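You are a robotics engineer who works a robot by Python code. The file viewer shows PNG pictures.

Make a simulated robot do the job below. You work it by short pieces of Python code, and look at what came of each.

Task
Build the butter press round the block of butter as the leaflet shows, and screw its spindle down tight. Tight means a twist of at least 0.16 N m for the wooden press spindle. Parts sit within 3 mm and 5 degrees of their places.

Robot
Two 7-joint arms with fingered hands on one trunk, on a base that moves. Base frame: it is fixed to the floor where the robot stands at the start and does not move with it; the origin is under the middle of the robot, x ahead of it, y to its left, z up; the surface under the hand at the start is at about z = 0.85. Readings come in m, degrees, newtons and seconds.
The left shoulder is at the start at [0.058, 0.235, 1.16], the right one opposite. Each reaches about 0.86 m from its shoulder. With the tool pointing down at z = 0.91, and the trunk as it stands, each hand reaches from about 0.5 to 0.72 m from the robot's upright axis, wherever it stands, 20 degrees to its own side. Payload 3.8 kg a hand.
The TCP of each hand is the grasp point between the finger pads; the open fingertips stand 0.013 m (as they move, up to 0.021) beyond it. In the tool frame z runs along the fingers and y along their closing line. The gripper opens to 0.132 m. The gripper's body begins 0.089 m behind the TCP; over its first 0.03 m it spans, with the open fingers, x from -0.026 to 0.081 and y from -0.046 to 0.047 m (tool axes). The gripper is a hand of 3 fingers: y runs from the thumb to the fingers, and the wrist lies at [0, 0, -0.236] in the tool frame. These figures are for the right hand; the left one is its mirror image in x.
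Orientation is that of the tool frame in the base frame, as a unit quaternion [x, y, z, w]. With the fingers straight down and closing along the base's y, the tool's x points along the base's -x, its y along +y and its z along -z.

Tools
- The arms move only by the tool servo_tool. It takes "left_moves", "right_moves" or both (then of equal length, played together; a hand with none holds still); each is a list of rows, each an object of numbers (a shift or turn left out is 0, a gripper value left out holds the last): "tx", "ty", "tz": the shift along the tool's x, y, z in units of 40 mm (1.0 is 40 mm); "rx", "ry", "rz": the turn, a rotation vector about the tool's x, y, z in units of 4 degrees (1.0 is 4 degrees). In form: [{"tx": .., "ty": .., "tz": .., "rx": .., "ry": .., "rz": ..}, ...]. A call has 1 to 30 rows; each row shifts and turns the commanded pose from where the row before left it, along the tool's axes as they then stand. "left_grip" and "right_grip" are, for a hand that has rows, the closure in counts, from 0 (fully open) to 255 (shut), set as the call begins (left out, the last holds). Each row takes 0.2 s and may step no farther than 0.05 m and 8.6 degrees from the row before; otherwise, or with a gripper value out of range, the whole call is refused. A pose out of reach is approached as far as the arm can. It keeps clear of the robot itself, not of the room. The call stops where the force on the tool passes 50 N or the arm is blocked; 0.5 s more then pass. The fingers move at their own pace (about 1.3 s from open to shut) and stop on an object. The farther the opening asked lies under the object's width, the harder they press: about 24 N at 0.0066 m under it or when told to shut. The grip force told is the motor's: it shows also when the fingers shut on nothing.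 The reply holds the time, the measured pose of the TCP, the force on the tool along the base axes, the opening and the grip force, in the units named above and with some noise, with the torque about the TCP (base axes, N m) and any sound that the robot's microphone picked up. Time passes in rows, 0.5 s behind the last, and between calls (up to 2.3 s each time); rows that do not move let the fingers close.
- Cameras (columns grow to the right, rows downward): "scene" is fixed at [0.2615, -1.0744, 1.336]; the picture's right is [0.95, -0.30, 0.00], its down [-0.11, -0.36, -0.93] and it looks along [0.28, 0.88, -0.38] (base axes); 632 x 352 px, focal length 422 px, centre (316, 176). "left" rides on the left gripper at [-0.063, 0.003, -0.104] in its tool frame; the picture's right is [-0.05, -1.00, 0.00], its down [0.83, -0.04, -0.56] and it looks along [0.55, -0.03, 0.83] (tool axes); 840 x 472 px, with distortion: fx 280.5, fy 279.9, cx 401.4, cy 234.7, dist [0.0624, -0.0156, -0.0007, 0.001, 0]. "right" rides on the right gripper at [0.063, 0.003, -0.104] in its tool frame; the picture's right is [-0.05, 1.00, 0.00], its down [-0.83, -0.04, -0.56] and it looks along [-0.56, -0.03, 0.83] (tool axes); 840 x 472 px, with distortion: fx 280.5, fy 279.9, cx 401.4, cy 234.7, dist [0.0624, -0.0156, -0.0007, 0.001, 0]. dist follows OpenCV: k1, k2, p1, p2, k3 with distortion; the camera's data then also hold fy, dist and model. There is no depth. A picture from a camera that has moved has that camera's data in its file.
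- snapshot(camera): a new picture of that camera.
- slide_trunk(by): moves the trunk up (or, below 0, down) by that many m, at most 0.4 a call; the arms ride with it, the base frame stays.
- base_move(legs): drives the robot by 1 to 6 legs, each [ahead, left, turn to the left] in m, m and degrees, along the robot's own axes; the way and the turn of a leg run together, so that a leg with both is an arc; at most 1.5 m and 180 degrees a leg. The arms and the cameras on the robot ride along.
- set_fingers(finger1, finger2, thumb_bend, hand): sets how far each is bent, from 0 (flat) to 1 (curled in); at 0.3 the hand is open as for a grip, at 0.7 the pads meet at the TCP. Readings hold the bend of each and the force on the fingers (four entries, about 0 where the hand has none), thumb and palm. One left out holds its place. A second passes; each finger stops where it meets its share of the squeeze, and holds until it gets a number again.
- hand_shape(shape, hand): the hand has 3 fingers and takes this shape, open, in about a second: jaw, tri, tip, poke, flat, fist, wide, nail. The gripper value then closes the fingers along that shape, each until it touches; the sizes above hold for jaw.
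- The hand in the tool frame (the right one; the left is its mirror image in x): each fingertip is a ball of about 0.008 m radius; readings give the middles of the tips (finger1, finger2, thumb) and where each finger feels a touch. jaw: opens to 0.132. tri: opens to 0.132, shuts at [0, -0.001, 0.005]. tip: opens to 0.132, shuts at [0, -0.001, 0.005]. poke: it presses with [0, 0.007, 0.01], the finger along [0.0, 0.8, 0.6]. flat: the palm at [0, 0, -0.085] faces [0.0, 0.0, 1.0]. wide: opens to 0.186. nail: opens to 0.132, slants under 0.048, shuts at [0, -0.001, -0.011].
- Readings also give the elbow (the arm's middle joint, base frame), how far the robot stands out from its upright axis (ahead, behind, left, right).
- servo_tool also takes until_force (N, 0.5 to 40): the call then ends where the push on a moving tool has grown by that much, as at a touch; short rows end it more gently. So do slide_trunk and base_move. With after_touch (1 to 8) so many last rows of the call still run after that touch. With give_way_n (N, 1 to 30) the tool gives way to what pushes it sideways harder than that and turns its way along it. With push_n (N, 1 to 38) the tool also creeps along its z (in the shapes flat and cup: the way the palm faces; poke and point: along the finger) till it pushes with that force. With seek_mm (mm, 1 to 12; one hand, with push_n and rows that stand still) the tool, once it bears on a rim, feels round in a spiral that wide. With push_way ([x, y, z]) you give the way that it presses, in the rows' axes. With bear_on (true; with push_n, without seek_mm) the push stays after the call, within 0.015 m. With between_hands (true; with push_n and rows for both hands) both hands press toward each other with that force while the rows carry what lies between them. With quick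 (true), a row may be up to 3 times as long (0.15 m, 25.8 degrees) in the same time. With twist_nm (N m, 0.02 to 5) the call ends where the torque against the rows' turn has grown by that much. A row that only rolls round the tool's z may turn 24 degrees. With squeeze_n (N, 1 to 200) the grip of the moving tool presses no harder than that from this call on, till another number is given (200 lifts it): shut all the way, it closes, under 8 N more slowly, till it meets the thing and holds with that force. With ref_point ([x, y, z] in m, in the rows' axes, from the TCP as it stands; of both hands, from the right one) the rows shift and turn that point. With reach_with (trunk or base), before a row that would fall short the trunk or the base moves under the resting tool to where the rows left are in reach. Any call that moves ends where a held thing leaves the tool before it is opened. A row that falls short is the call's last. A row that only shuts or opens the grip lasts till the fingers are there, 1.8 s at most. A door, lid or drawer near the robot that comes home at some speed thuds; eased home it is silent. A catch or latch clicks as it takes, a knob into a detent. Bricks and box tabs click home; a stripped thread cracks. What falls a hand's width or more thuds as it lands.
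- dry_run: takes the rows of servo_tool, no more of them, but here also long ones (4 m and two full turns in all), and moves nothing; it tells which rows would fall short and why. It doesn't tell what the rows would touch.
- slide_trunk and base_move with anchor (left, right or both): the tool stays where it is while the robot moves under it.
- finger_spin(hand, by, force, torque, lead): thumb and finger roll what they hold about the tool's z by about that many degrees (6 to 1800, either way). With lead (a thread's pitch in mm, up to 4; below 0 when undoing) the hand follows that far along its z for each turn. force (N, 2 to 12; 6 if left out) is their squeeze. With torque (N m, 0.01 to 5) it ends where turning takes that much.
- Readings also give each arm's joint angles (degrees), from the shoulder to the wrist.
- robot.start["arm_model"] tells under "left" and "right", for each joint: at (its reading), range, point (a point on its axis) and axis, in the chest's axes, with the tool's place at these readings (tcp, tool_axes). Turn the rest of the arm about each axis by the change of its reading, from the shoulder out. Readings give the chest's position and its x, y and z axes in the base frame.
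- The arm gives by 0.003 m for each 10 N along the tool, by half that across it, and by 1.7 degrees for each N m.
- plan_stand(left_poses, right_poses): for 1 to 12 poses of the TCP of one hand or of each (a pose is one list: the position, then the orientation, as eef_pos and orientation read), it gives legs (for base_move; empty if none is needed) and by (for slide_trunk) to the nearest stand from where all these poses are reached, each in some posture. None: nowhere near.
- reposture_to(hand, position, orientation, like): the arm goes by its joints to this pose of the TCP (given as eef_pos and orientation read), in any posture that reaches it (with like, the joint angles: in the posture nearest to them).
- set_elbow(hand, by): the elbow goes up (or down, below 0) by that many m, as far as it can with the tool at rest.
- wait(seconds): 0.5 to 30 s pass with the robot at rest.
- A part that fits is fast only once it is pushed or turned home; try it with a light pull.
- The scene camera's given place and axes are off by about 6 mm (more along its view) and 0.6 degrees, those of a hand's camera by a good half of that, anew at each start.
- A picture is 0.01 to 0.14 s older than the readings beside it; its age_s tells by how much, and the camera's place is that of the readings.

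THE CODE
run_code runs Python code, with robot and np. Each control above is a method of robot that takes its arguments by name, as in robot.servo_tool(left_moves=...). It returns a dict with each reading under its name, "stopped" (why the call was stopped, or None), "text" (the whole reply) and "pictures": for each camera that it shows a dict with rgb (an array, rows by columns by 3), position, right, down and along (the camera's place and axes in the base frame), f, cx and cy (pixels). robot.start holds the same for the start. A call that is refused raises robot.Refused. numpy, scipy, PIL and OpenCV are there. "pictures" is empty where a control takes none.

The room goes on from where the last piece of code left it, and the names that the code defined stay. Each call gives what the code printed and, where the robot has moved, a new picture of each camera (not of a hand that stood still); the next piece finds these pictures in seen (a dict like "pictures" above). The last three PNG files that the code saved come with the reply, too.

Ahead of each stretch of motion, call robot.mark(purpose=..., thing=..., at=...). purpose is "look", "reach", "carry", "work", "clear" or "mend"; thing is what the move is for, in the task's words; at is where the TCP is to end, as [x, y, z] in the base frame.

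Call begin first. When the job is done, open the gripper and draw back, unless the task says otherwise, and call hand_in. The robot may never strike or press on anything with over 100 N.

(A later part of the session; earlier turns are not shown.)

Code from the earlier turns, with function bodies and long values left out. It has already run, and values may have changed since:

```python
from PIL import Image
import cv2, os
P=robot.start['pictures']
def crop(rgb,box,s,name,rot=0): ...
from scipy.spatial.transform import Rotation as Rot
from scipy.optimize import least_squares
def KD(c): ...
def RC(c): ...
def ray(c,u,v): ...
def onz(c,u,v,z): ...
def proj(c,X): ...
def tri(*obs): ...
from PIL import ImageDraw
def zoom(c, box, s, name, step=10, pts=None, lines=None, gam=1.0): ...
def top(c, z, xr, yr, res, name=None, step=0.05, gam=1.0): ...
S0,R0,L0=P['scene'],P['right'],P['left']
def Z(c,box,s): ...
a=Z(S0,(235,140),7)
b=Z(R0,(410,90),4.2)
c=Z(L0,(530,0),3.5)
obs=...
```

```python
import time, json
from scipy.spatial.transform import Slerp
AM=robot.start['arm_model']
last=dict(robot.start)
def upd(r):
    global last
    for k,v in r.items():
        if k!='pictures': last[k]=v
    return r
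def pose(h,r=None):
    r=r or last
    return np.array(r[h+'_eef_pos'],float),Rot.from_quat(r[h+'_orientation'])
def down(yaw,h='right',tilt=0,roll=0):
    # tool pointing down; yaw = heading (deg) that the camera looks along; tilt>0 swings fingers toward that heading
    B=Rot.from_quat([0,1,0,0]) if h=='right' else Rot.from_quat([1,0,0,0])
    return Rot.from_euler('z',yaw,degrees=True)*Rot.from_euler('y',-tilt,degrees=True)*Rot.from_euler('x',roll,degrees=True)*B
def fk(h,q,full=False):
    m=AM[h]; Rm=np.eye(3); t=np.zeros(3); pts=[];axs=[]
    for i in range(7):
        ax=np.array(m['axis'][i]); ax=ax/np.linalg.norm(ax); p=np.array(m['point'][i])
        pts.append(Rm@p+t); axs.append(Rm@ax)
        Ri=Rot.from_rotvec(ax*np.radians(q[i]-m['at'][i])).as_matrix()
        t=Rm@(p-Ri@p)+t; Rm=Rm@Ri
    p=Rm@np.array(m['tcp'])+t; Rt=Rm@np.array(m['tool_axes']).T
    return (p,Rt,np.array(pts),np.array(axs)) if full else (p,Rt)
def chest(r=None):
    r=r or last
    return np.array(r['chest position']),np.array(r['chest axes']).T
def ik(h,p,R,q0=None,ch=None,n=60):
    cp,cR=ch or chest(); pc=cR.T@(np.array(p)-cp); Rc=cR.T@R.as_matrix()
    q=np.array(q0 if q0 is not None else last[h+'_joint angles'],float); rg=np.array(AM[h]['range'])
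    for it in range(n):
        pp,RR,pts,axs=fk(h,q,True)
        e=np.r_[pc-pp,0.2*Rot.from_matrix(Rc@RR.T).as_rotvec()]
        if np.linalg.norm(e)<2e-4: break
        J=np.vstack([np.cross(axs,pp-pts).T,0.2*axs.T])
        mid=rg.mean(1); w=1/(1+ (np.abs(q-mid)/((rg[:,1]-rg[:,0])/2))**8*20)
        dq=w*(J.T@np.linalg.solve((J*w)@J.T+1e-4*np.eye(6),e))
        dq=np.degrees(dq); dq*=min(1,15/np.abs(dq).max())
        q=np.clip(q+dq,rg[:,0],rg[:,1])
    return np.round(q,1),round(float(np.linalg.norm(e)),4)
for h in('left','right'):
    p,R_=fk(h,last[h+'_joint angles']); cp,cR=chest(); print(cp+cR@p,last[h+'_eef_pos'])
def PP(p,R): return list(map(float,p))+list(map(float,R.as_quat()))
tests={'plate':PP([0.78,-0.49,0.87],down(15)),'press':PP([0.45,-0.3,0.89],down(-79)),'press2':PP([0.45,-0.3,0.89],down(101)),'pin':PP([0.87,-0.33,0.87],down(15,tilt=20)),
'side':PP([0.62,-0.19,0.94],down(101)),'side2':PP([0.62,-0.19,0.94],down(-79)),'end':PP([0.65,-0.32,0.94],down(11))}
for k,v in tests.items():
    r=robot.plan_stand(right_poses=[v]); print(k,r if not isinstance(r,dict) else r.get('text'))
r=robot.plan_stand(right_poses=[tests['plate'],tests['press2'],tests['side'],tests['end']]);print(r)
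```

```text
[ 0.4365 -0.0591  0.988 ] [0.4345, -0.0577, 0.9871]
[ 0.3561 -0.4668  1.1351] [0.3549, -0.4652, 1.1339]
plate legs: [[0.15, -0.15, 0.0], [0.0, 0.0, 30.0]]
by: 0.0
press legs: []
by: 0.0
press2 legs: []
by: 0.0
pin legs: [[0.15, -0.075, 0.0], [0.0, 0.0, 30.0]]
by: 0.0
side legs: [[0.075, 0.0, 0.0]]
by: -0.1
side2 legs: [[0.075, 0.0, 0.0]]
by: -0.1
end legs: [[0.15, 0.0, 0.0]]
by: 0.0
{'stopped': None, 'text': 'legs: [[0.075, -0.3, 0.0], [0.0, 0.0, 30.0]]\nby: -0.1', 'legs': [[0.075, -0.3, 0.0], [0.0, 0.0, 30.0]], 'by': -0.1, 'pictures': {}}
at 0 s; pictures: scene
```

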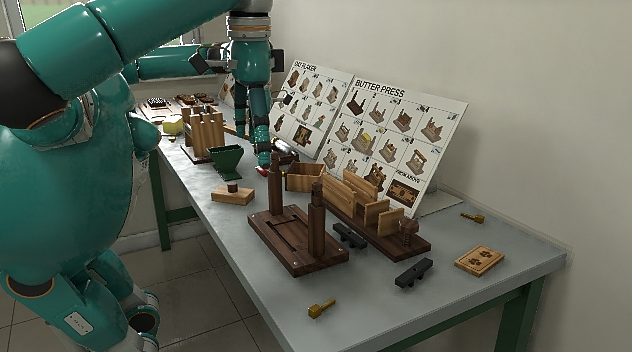

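```python
from scipy.interpolate import PchipInterpolator, CubicSpline
def path(p0,R0_,wps,vmax=0.04,wmax=7.5,n=None,ease=True,blend=0.0):
    """wps: list of (pos,Rot); returns sampled poses along a corner-rounded polyline"""
    ps=[np.array(p0,float)]+[np.array(w[0],float) for w in wps]; Rs=[R0_]+[w[1] for w in wps]
    L=[max(np.linalg.norm(ps[i+1]-ps[i])/vmax,np.degrees((Rs[i].inv()*Rs[i+1]).magnitude())/wmax,1e-6) for i in range(len(wps))]
    s=np.r_[0,np.cumsum(L)]; T=s[-1]
    sl=Slerp(s,Rot.concatenate(Rs)); ps=np.array(ps)
    f=PchipInterpolator(s,ps) if blend else (lambda t:np.stack([np.interp(t,s,ps[:,k]) for k in range(3)],-1))
    N=n or max(1,int(np.ceil(T+(1.2 if ease and T>1.5 else 0))))
    while True:
        w=np.ones(N)
        if ease and N>=4: w[0]=w[-1]=0.45; w[1]=w[-2]=0.9
        t=np.clip(np.cumsum(w)/w.sum()*T,0,T)
        Ps=f(t); Rr=sl(t)
        dp=np.linalg.norm(np.diff(np.vstack([ps[0],Ps]),axis=0),axis=1).max()
        RA=Rot.concatenate([R0_,Rr]); dr=np.degrees((RA[:-1].inv()*RA[1:]).magnitude()).max()
        if dp<0.049 and dr<8.4: break
        N+=1
    return [(Ps[i],Rr[i]) for i in range(N)]
def torows(p,R,poses):
    rows=[]
    for q,S in poses:
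        t=R.inv().apply(q-p)/0.04; r=np.degrees((R.inv()*S).as_rotvec())/4
        rows.append(dict(zip(('tx','ty','tz','rx','ry','rz'),map(float,np.r_[t,r])))); p,R=q,S
    return rows
def plan(L=None,Rr=None,**kw):
    d={}
    for h,w in(('left',L),('right',Rr)):
        if w: d[h]=path(*pose(h),w,**kw)
    if len(d)==2:
        for _ in range(3):
            N=max(len(v) for v in d.values())
            for h,w in(('left',L),('right',Rr)): d[h]=path(*pose(h),w,**{**kw,'n':N})
    return {h+'_moves':torows(*pose(h),v) for h,v in d.items()},d
def dry(L=None,Rr=None,**kw):
    rows,d=plan(L,Rr,**kw); r=robot.dry_run(**rows); print('rows',{k:len(v) for k,v in rows.items()},r['text'])
    for h,v in d.items():
        q=None
        for p,R in v: q,e=ik(h,p,R,q)
        print(h,'my ik',q,e)
def brief(r,hs=('left','right')):
    print('t',r.get('time_s'),'stopped:',r.get('stopped'),'| base',r.get('robot x, y, heading'),'trunk',r.get('trunk travel left (down, up)'))
    for h in hs:
        if h+'_eef_pos' in r:
            R=Rot.from_quat(r[h+'_orientation']); B=down(0,h); e=(R*B.inv()).as_euler('ZYX',degrees=True)
            print(' ',h,r[h+'_eef_pos'],'yaw/tilt/roll',np.round([e[0],-e[1],e[2]],1),'F',r[h+'_ft_force'],'M',r[h+'_moment'],'open',r[h+'_opening'],'grip',r[h+'_grasp_force'],'q',r[h+'_joint angles'])
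    for l in r['text'].split('\n'):
        if not l.startswith(('left_','right_','time_s','trunk travel','robot x','stands out','chest')): print('  >',l)
LOG=[]
def keep(r):
    for k,c in r.get('pictures',{}).items():
        c=dict(c); c['name']=k
        if k!='scene': c['tcp']=pose(k)
        c['t']=last['time_s']; LOG.append(c)
def go(L=None,Rr=None,sv={},quiet=False,**kw):
    rows,d=plan(L,Rr,**kw)
    N=len(next(iter(rows.values()))); 
    for i in range(0,N,30):
        r=upd(robot.servo_tool(**{k:v[i:i+30] for k,v in rows.items()},**sv))
        if r['stopped']: break
    if not quiet: brief(r,list(d))
    return r
dry(L=[([0.42,0.0,1.10],down(160,'left')),([0.33,0.28,1.15],down(75,'left',tilt=8))],Rr=[([0.50,-0.33,1.12],down(45,tilt=20))],blend=1)
print(robot.snapshot(camera='right').keys())
```

```text
rows {'left_moves': 16, 'right_moves': 16} every row is in reach
left fingertips at the last pose, as now bent (base frame): [[0.399, 0.25, 1.143], [0.406, 0.273, 1.146], [0.259, 0.3, 1.145]]
right fingertips at the last pose, as now bent (base frame): [[0.442, -0.285, 1.111], [0.458, -0.269, 1.12], [0.555, -0.383, 1.117]]
left my ik [ 120.2   90.9  -62.2  124.4  -58.1  111.6 -128.9] 0.0
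right my ik [-17.7 132.6  40.6  89.8 -45.2  69.8  64.5] 0.0001
dict_keys(['stopped', 'text', 'taken', 'pictures'])
at 0 s; pictures: scene
```

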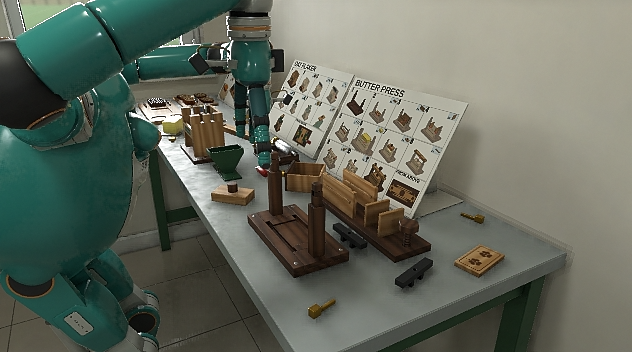

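```python
for c in (S0,R0,L0): pass
R0['tcp']=pose('right');L0['tcp']=pose('left');R0['name']='right';L0['name']='left';S0['name']='scene'
robot.mark(purpose='look',thing='leaflet and the parts on the left of the table',at=[0.55,-0.22,1.11])
r=go(L=[([0.42,0.02,1.11],down(155,'left')),([0.35,0.33,1.15],down(75,'left',tilt=8))],Rr=[([0.55,-0.22,1.11],down(32,tilt=25))],blend=1)
```

```text
t 3.7 stopped: None | base [0.001, 0.0029, 0.0] trunk [-0.443, 0.039]
  left [0.3525, 0.3286, 1.1482] yaw/tilt/roll [75.1  7.8 -0.2] F [0.7, 0.2, -0.2] M [-0.03, 0.0, 0.01] open 0.1319 grip 0.1 q [119.2, 96.5, -66.2, 119.4, -63.3, 111.6, -141.2]
  right [0.5512, -0.2221, 1.11] yaw/tilt/roll [31.5 24.9  0.3] F [0.0, 0.2, -0.1] M [-0.02, 0.02, -0.02] open 0.1321 grip 0.1 q [-28.2, 144.6, 52.6, 90.7, -51.1, 57.2, 92.2]
  > left joints allow a turn about the tool's z of: [30.0, -310.0]
  > right joints allow a turn about the tool's z of: [80.0, -270.0]
at 4 s; pictures: scene, right, left
```

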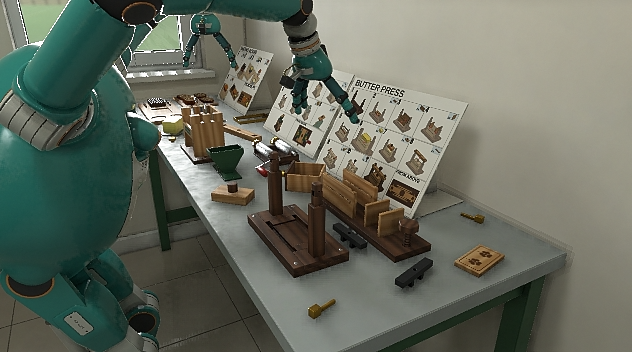

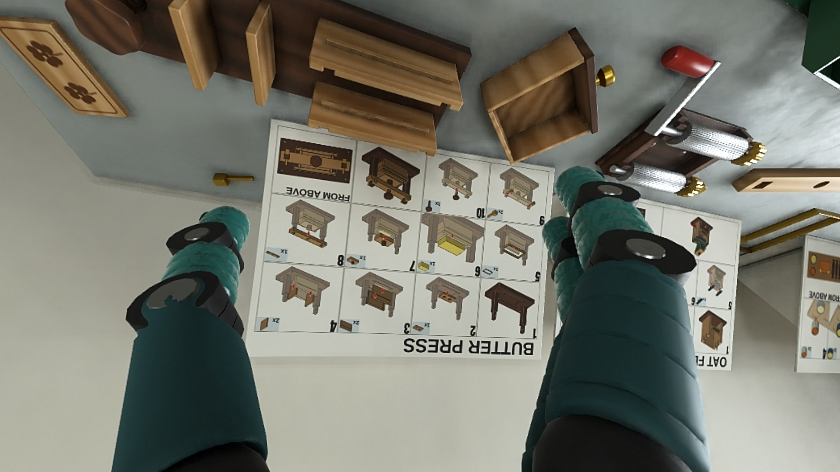

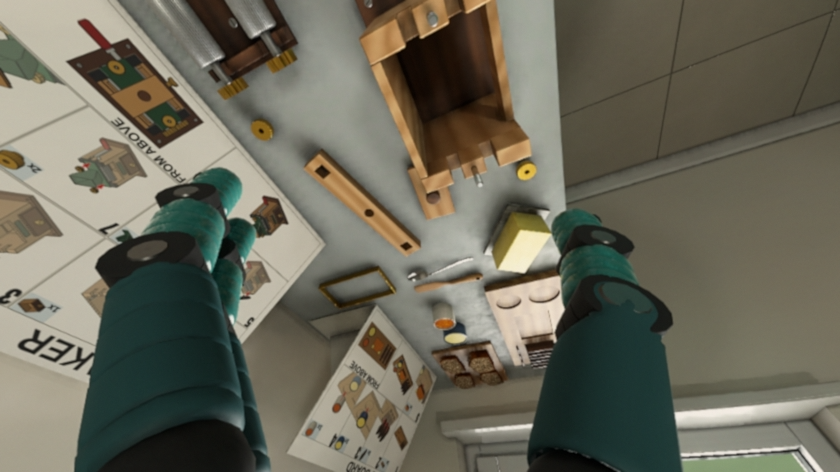

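```python
def snap(cam,n=4):
    cs=[robot.snapshot(camera=cam)['pictures'][cam] for i in range(n)]
    c=dict(cs[-1]); c['rgb']=np.mean([np.asarray(x['rgb'],np.float32) for x in cs],0).round().astype(np.uint8)
    for k in('position','right','down','along'): c[k]=np.mean([x[k] for x in cs],0)
    c['name']=cam; c['t']=last['time_s']
    if cam!='scene': c['tcp']=pose(cam)
    c['spread']=np.std([x['position'] for x in cs],0)
    return c
R1=snap('right',8);L1=snap('left',8);S1=snap('scene',8)
print(R1['position'],R1['spread'],seen['right']['position'],robot.snapshot(camera='right')['text'])
crop(R1['rgb'],(395,190,555,345),8,'a.png',180)
crop(R1['rgb'],(250,190,410,345),8,'b.png',180)
crop(R1['rgb'],(260,110,560,235),5,'c.png',180)
```

```text
[ 0.4641 -0.2724  1.1777] [0. 0. 0.] [ 0.4641 -0.2724  1.1777] taken
at 4 s; pictures: a.png, b.png, c.png
```

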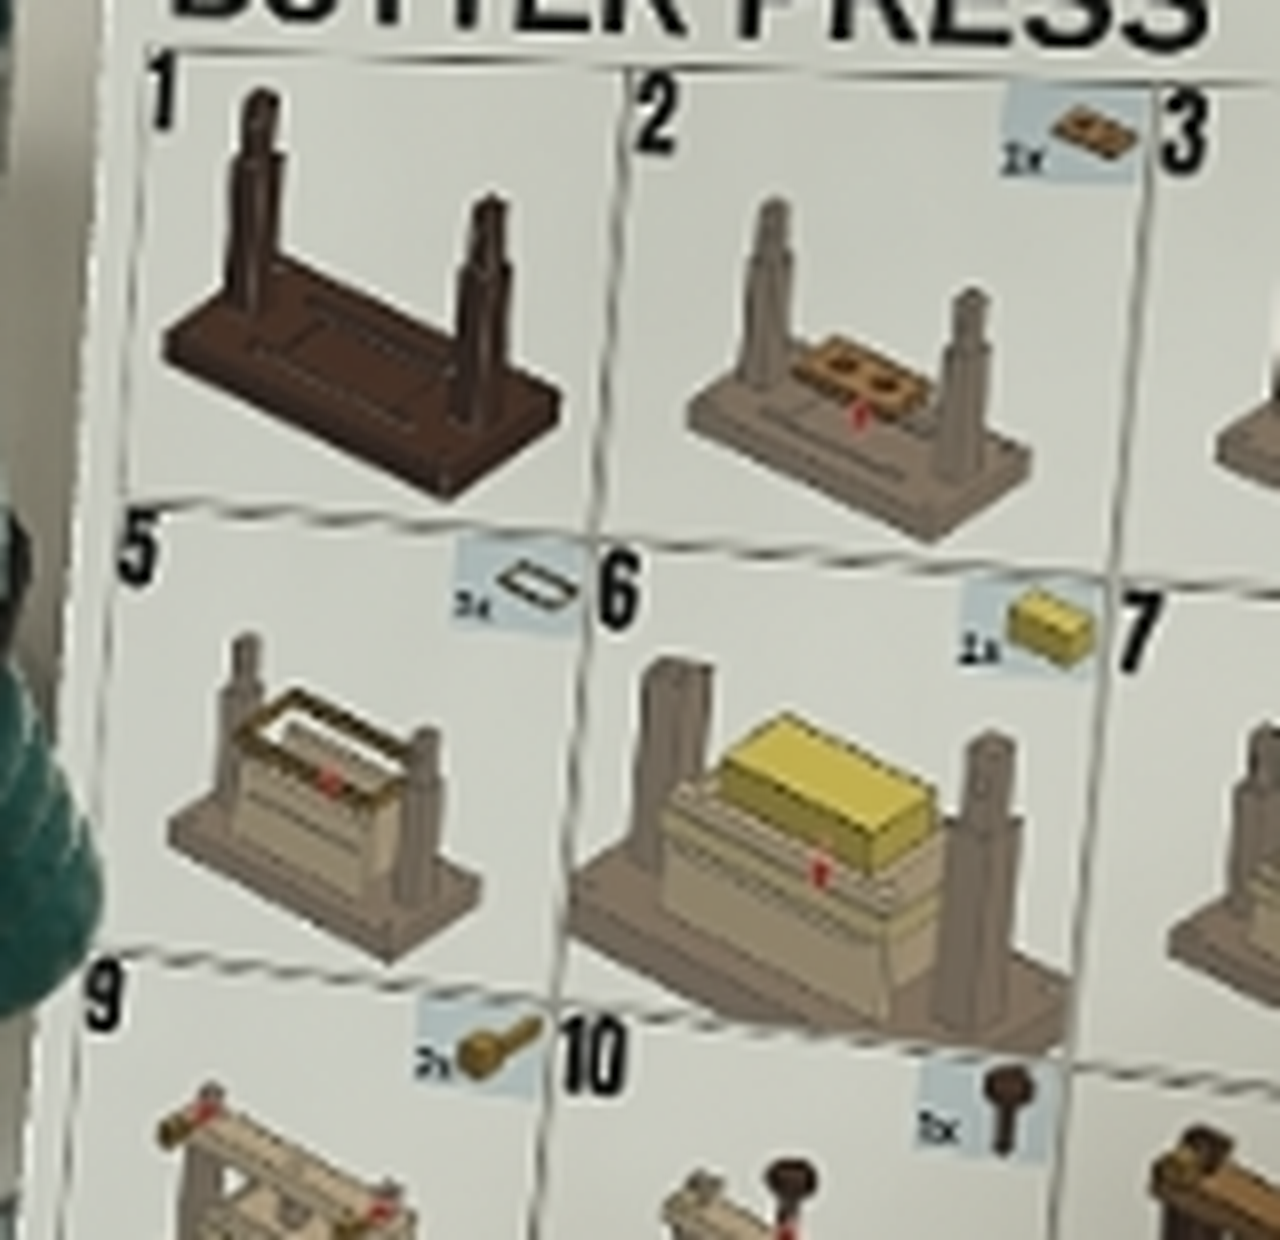

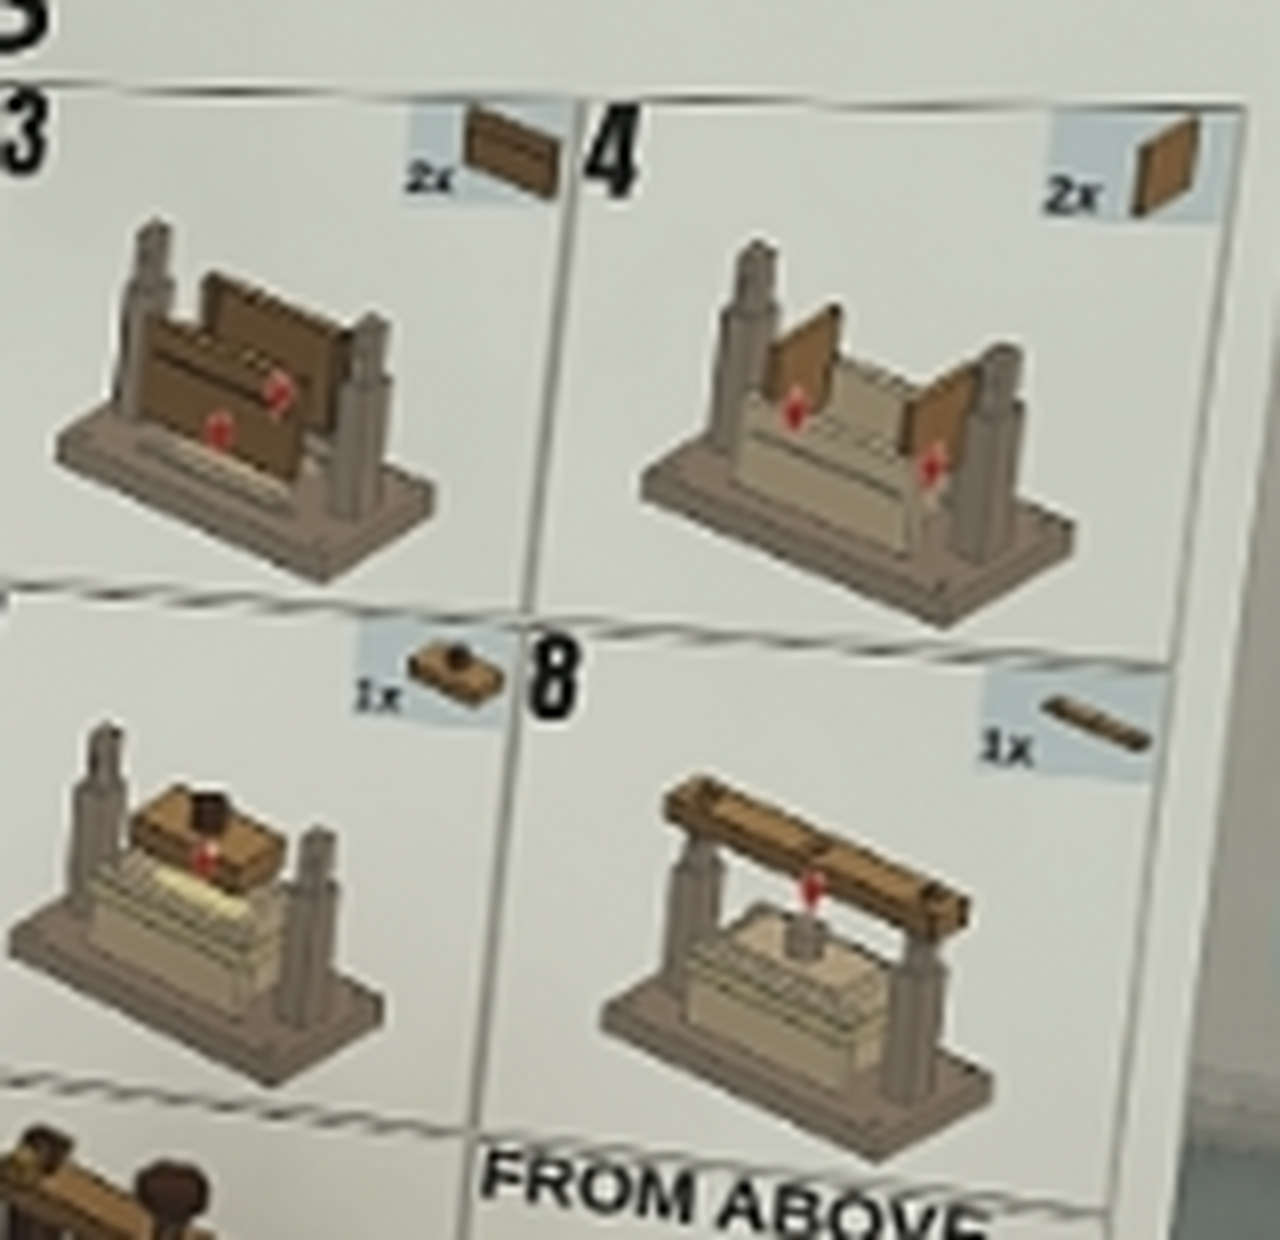

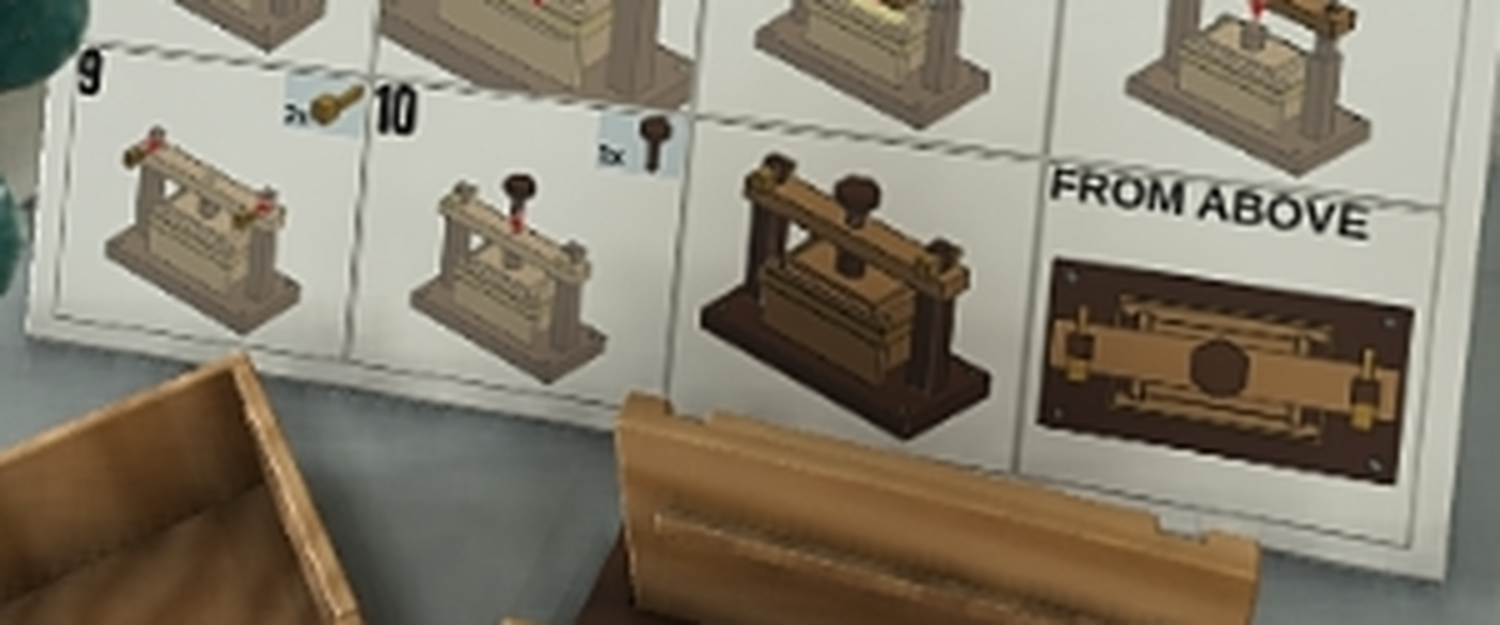

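```python
zoom(R1,(290,0,490,165),7,'a.png',gam=0.8)
zoom(R1,(0,0,290,195),5,'b.png',gam=0.8)
zoom(S1,(315,160,445,275),9,'c.png',gam=0.8)
```

```text
at 4 s; pictures: a.png, b.png, c.png
```

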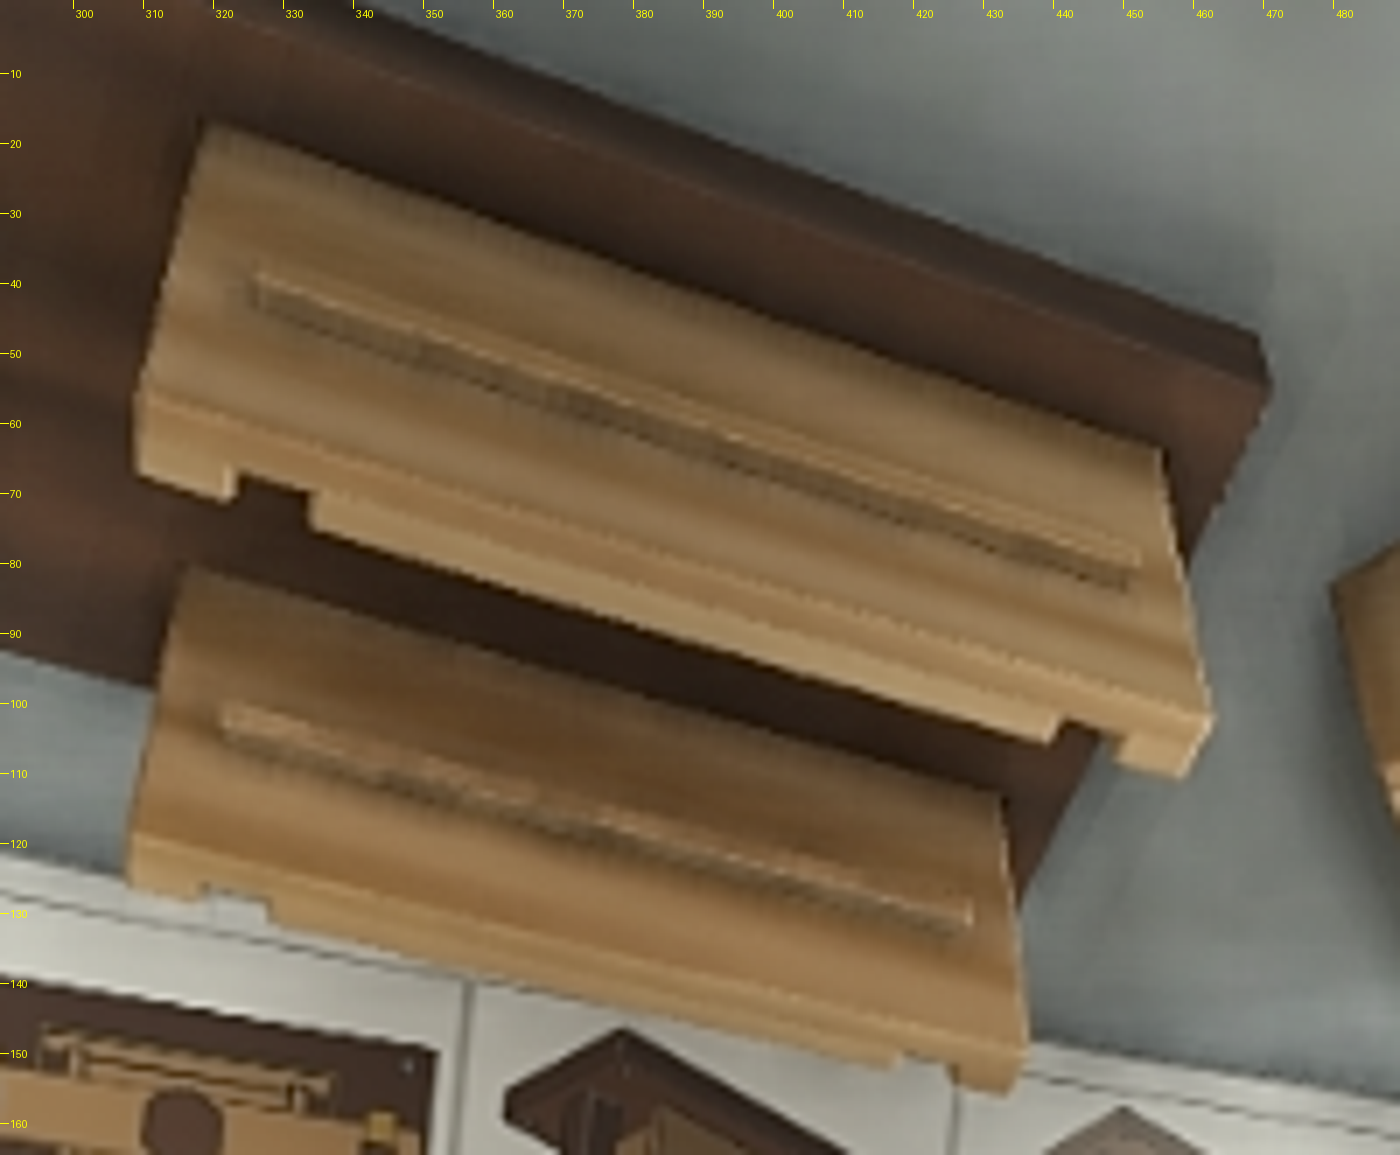

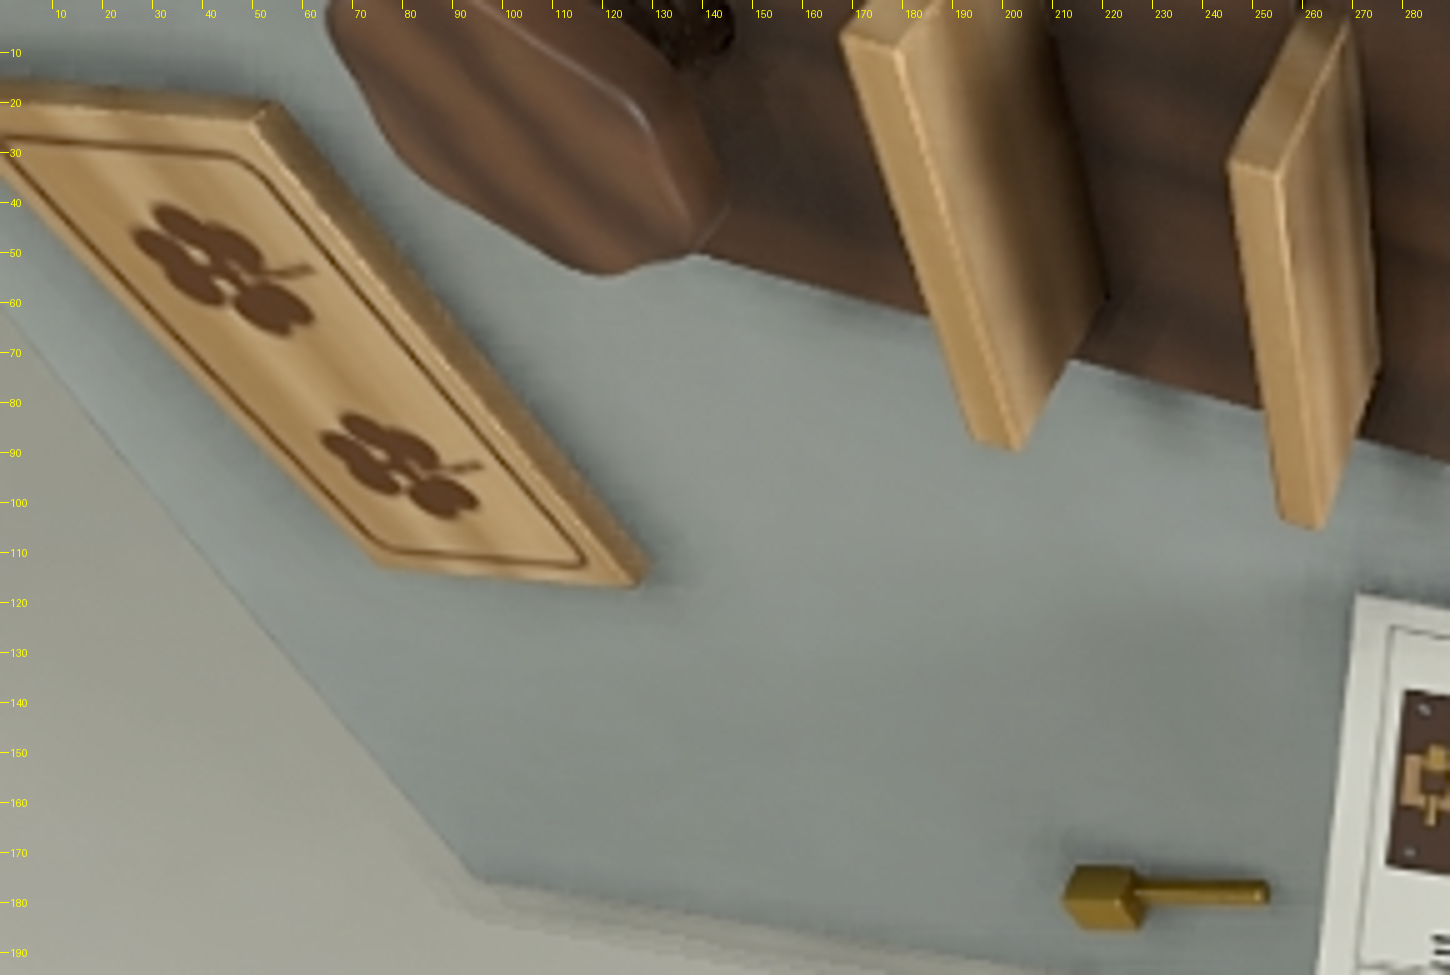

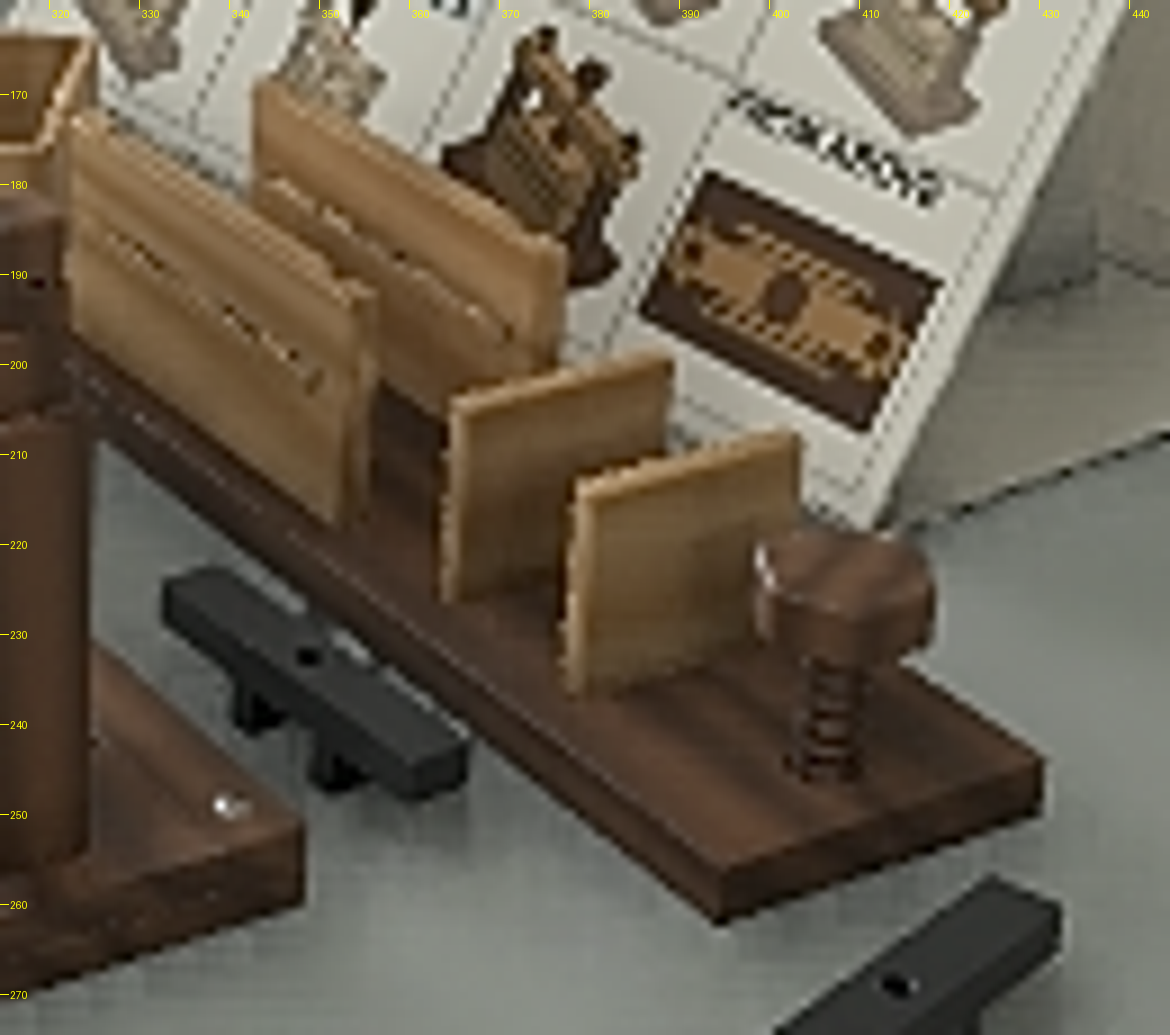

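```python
zoom(R0,(355,245,565,375),7,'a.png',gam=0.8)
zoom(S1,(420,195,580,295),9,'b.png',gam=0.8)
zoom(L1,(240,100,580,330),4.4,'c.png',gam=0.8,step=20)
```

```text
at 4 s; pictures: a.png, b.png, c.png
```

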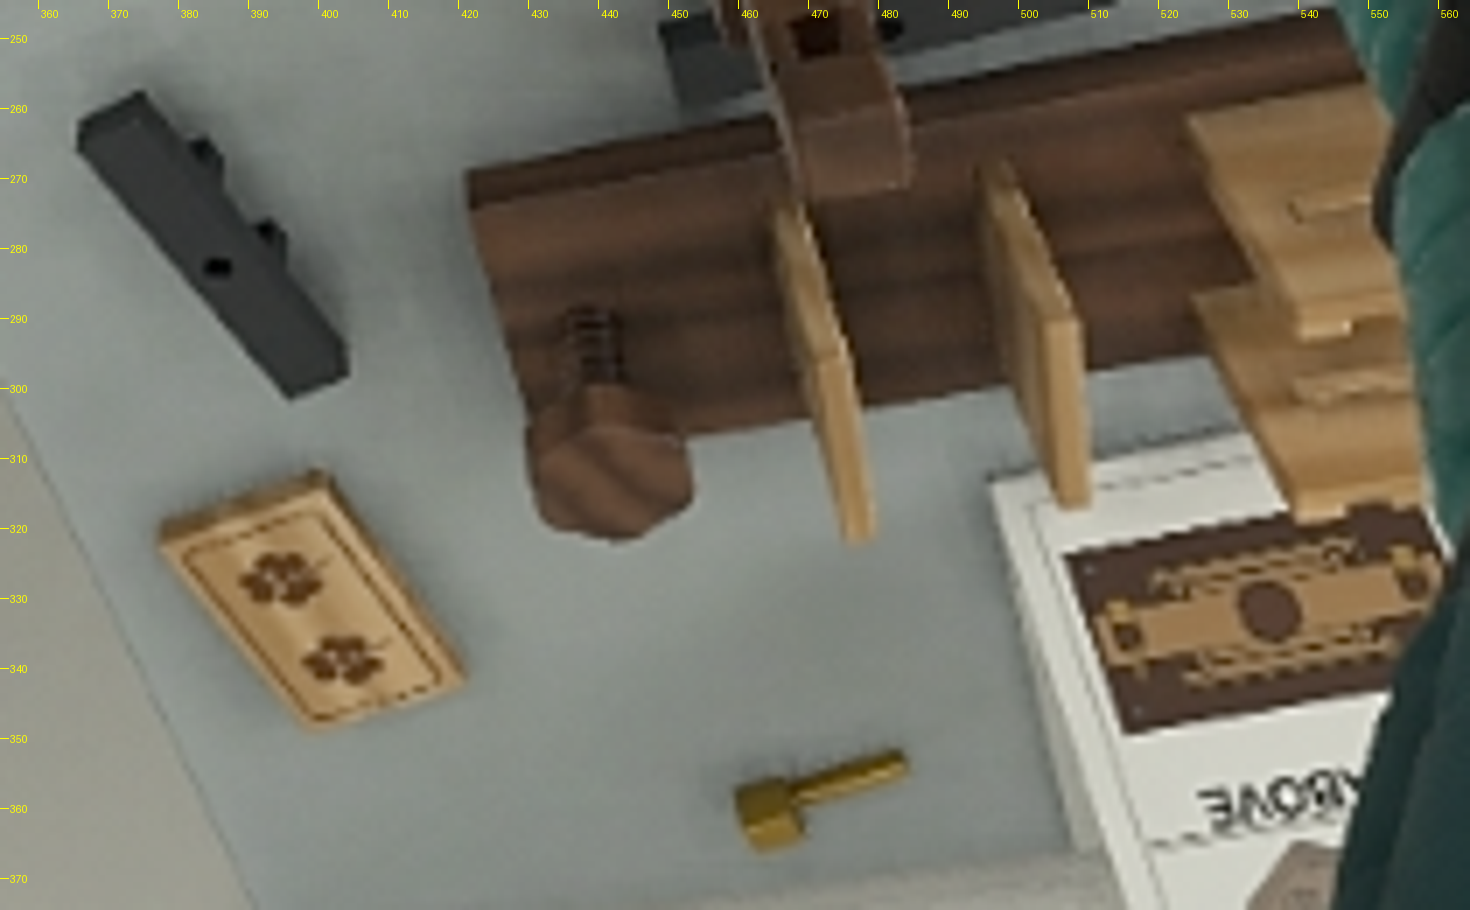

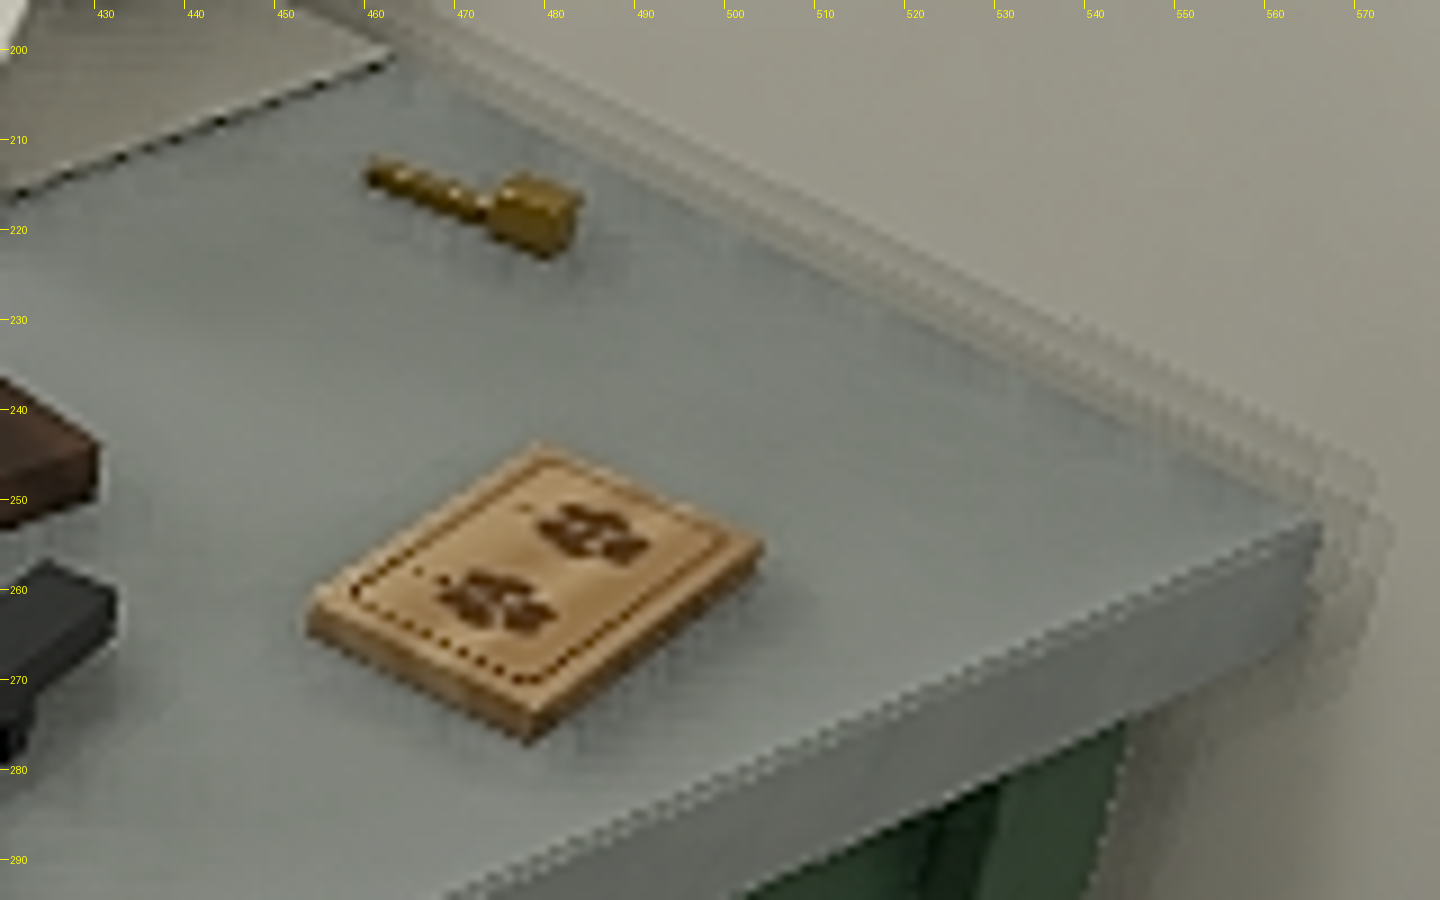

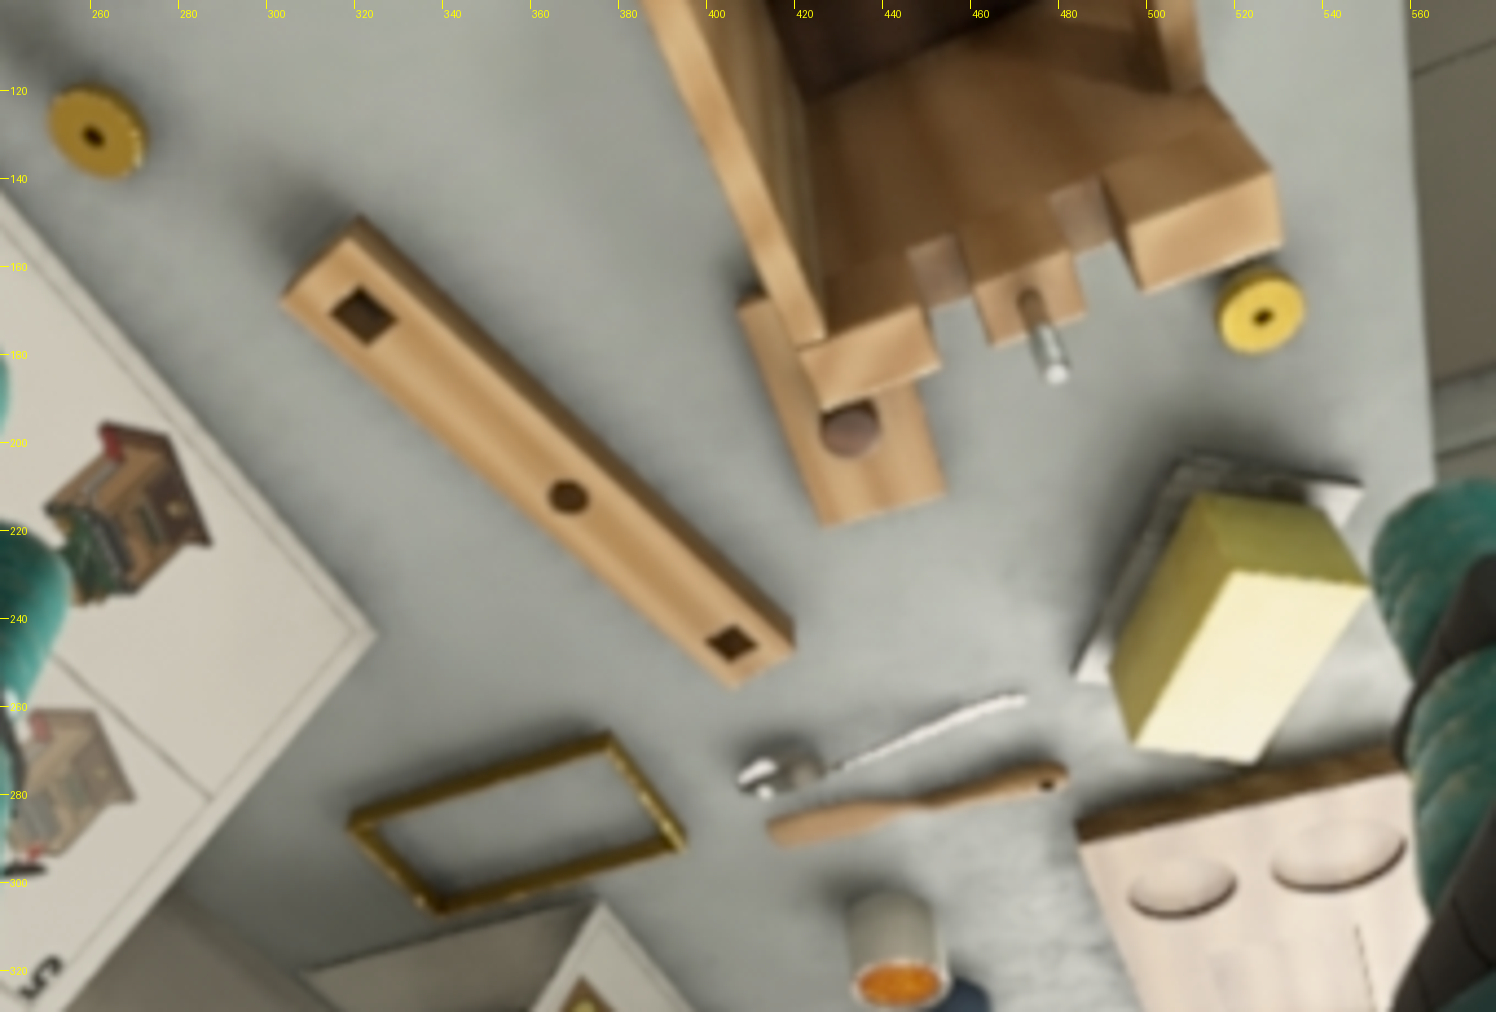

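```python
CAL={'scene':np.zeros(6),'right':np.zeros(6),'left':np.zeros(6)}
def cor(c,cal=None):
    if c.get('corrected'): c=c['raw']
    x=(cal or CAL)[c['name']]; R=RC(c); d=dict(c); d['raw']=c; d['corrected']=True
    d['position']=np.array(c['position'])+R@x[:3]; R2=R@Rot.from_rotvec(x[3:]).as_matrix()
    d['right'],d['down'],d['along']=R2.T; return d
OBS={}
def add(k,*o): OBS.setdefault(k,[]).extend(o)
for k,v in obs.items():
    if k not in('shL_BR','postLtop','gFRi','gFR'): add(k,*v)
add('gFR',b(247,333),c(1042,581)); add('gFRi',b(251,360),c(1068,535)); add('shL_BR',b(1027,521),c(905,693))
r0=Z(R0,(355,245),7); s2=Z(S1,(420,195),9); s3=Z(S1,(315,160),9); r1a=Z(R1,(290,0),7); r1b=Z(R1,(0,0),5)
add('pl_nl',r0(325,487),s2(308,600),r1b(252,123)); add('pl_fl',r0(468,687),s2(540,441),r1b(636,587)); add('pl_fr',r0(310,734),s2(765,543),r1b(382,567)); add('pl_nr',r0(157,540),s2(527,715))
add('pl_c1',r0(283,580),s2(497,603),r1b(226,270)); add('pl_c2',r0(344,660),s2(594,535),r1b(401,467))
add('pl_nlb',r0(322,469),s2(308,627),r1b(273,101))
add('pin_tip',r0(905,764),s2(368,173),r1b(1268,893)); add('pin_head',r0(770,815),s2(536,216),r1b(1102,898))
add('rk_FRt',r0(470,208),s3(722,878)); add('rk_FRb',r0(468,171),s3(720,925))
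add('e1_back',r0(1073,508),s3(668,354),r1b(1301,526)); add('e1_front',r0(1062,320),s3(457,403),r1b(1254,168))
add('e2_back',r0(859,544),s3(794,430),r1b(999,446)); add('e2_front',r0(826,358),s3(584,486),r1b(870,42))
add('l1_Rfb',r0(1186,116),s3(338,528),r1a(203,119)); add('l1_Rft',r0(1292,303),s3(351,297),r1a(136,392)); add('l1_Rbt',r0(1298,341),s3(377,289),r1a(137,472))
add('l2_Rfb',r0(1192,296),r1a(180,565)); add('l2_Rft',r0(1287,492),s3(544,249),r1a(132,833)); add('l2_Rbt',r0(1295,523),s3(566,242),r1a(128,885))
add('l1_Lft',s3(66,120),r1a(1215,716)); add('l2_Lft',s3(252,86),r1a(1030,1050)); add('l1_Lfb',s3(70,327),r1a(1162,450))
add('leaf_BR',r0(988,482),s3(872,533),r1b(1356,594))
add('tab_BR',s2(1320,520),r1b(474,877))
add('blk',r0(217,267),s3(896,986))
SAMEZ=[['sFL','sFR','sBR','sBL'],['cFRt','cFLt','cBRt','gFL','gFR','gBL','gFRi'],['cFRb','cFLb','pl_nlb','rk_FRb','tab_BR'],['pl_nl','pl_fl','pl_fr','pl_nr','pl_c1','pl_c2'],['l1_Rft','l1_Rbt','l2_Rft','l2_Rbt','l1_Lft','l2_Lft'],['rk_FRt','l1_Rfb','l2_Rfb','l1_Lfb'],['e1_back','e1_front','e2_back','e2_front']]
PT={}; EXTRA=[]
def BA(show=True,only=None):
    ks=[k for k in OBS if len(OBS[k])>1]; X0=np.array([PT[k] if k in PT else tri(*OBS[k])[0] for k in ks]); ix={k:i for i,k in enumerate(ks)}
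    cams={}
    for k in ks:
        for c,u,v in OBS[k]:
            c=c.get('raw',c); e=cams.setdefault(id(c),[c,[],[]]); e[1].append(ix[k]); e[2].append((u,v))
    names=['scene','right','left']; hc=[i for i,e in cams.items() if e[0]['name']!='scene']; nh=len(hc)
    def unpack(x):
        return {n:x[6*i:6*i+6] for i,n in enumerate(names)},x[18:18+6*nh].reshape(-1,6),x[18+6*nh:].reshape(-1,3)
    def res(x,det=False):
        cal,pe,X=unpack(x); out=[];dd=[]
        for i,(c,ii,uv) in cams.items():
            cl=cal if i not in hc else {c['name']:cal[c['name']]+pe[hc.index(i)]}
            e=proj(cor(c,cl),X[ii])-np.array(uv); out.append(e.ravel()/0.5); dd+=[(ks[j],c['name'],c.get('t',0),np.round(z,1)) for j,z in zip(ii,e)]
        if det: return dd
        out.append(cal['scene']/np.r_[[.005]*3,[.008]*3])
        for n in names[1:]: out.append(cal[n]/np.r_[[.003]*3,[.005]*3])
        out.append((pe/np.r_[[.0004]*3,[.001]*3]).ravel())
        for g in SAMEZ:
            z=X[[ix[k] for k in g if k in ix],2]; out.append((z-z.mean())/0.0004)
        for f in EXTRA: out.append(np.atleast_1d(f({k:X[i] for k,i in ix.items()},cal)))
        return np.concatenate(out)
    s=least_squares(res,np.r_[np.concatenate([CAL[n] for n in names]),np.zeros(6*nh),X0.ravel()],x_scale=0.001,loss='soft_l1',f_scale=2,max_nfev=25)
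    cal,pe,X=unpack(s.x); CAL.update({k:v.copy() for k,v in cal.items()}); PT.update({k:X[i].copy() for k,i in ix.items()})
    for n in names: print(n,CAL[n][:3]*1000,np.degrees(CAL[n][3:]))
    print('big res',[d for d in res(s.x,True) if np.abs(d[3]).max()>1.2])
    if show:
        for k in ks:
            if only is None or k.startswith(only): print(k,PT[k])
BA()
```

```text
Traceback (most recent call last):
  File "code12", line 12, in <module>
    add('gFR',b(247,333),c(1042,581)); add('gFRi',b(251,360),c(1068,535)); add('shL_BR',b(1027,521),c(905,693))
                         ~^^^^^^^^^^
TypeError: 'dict' object is not callable
at 4 s; pictures: none, as the robot has not moved
```

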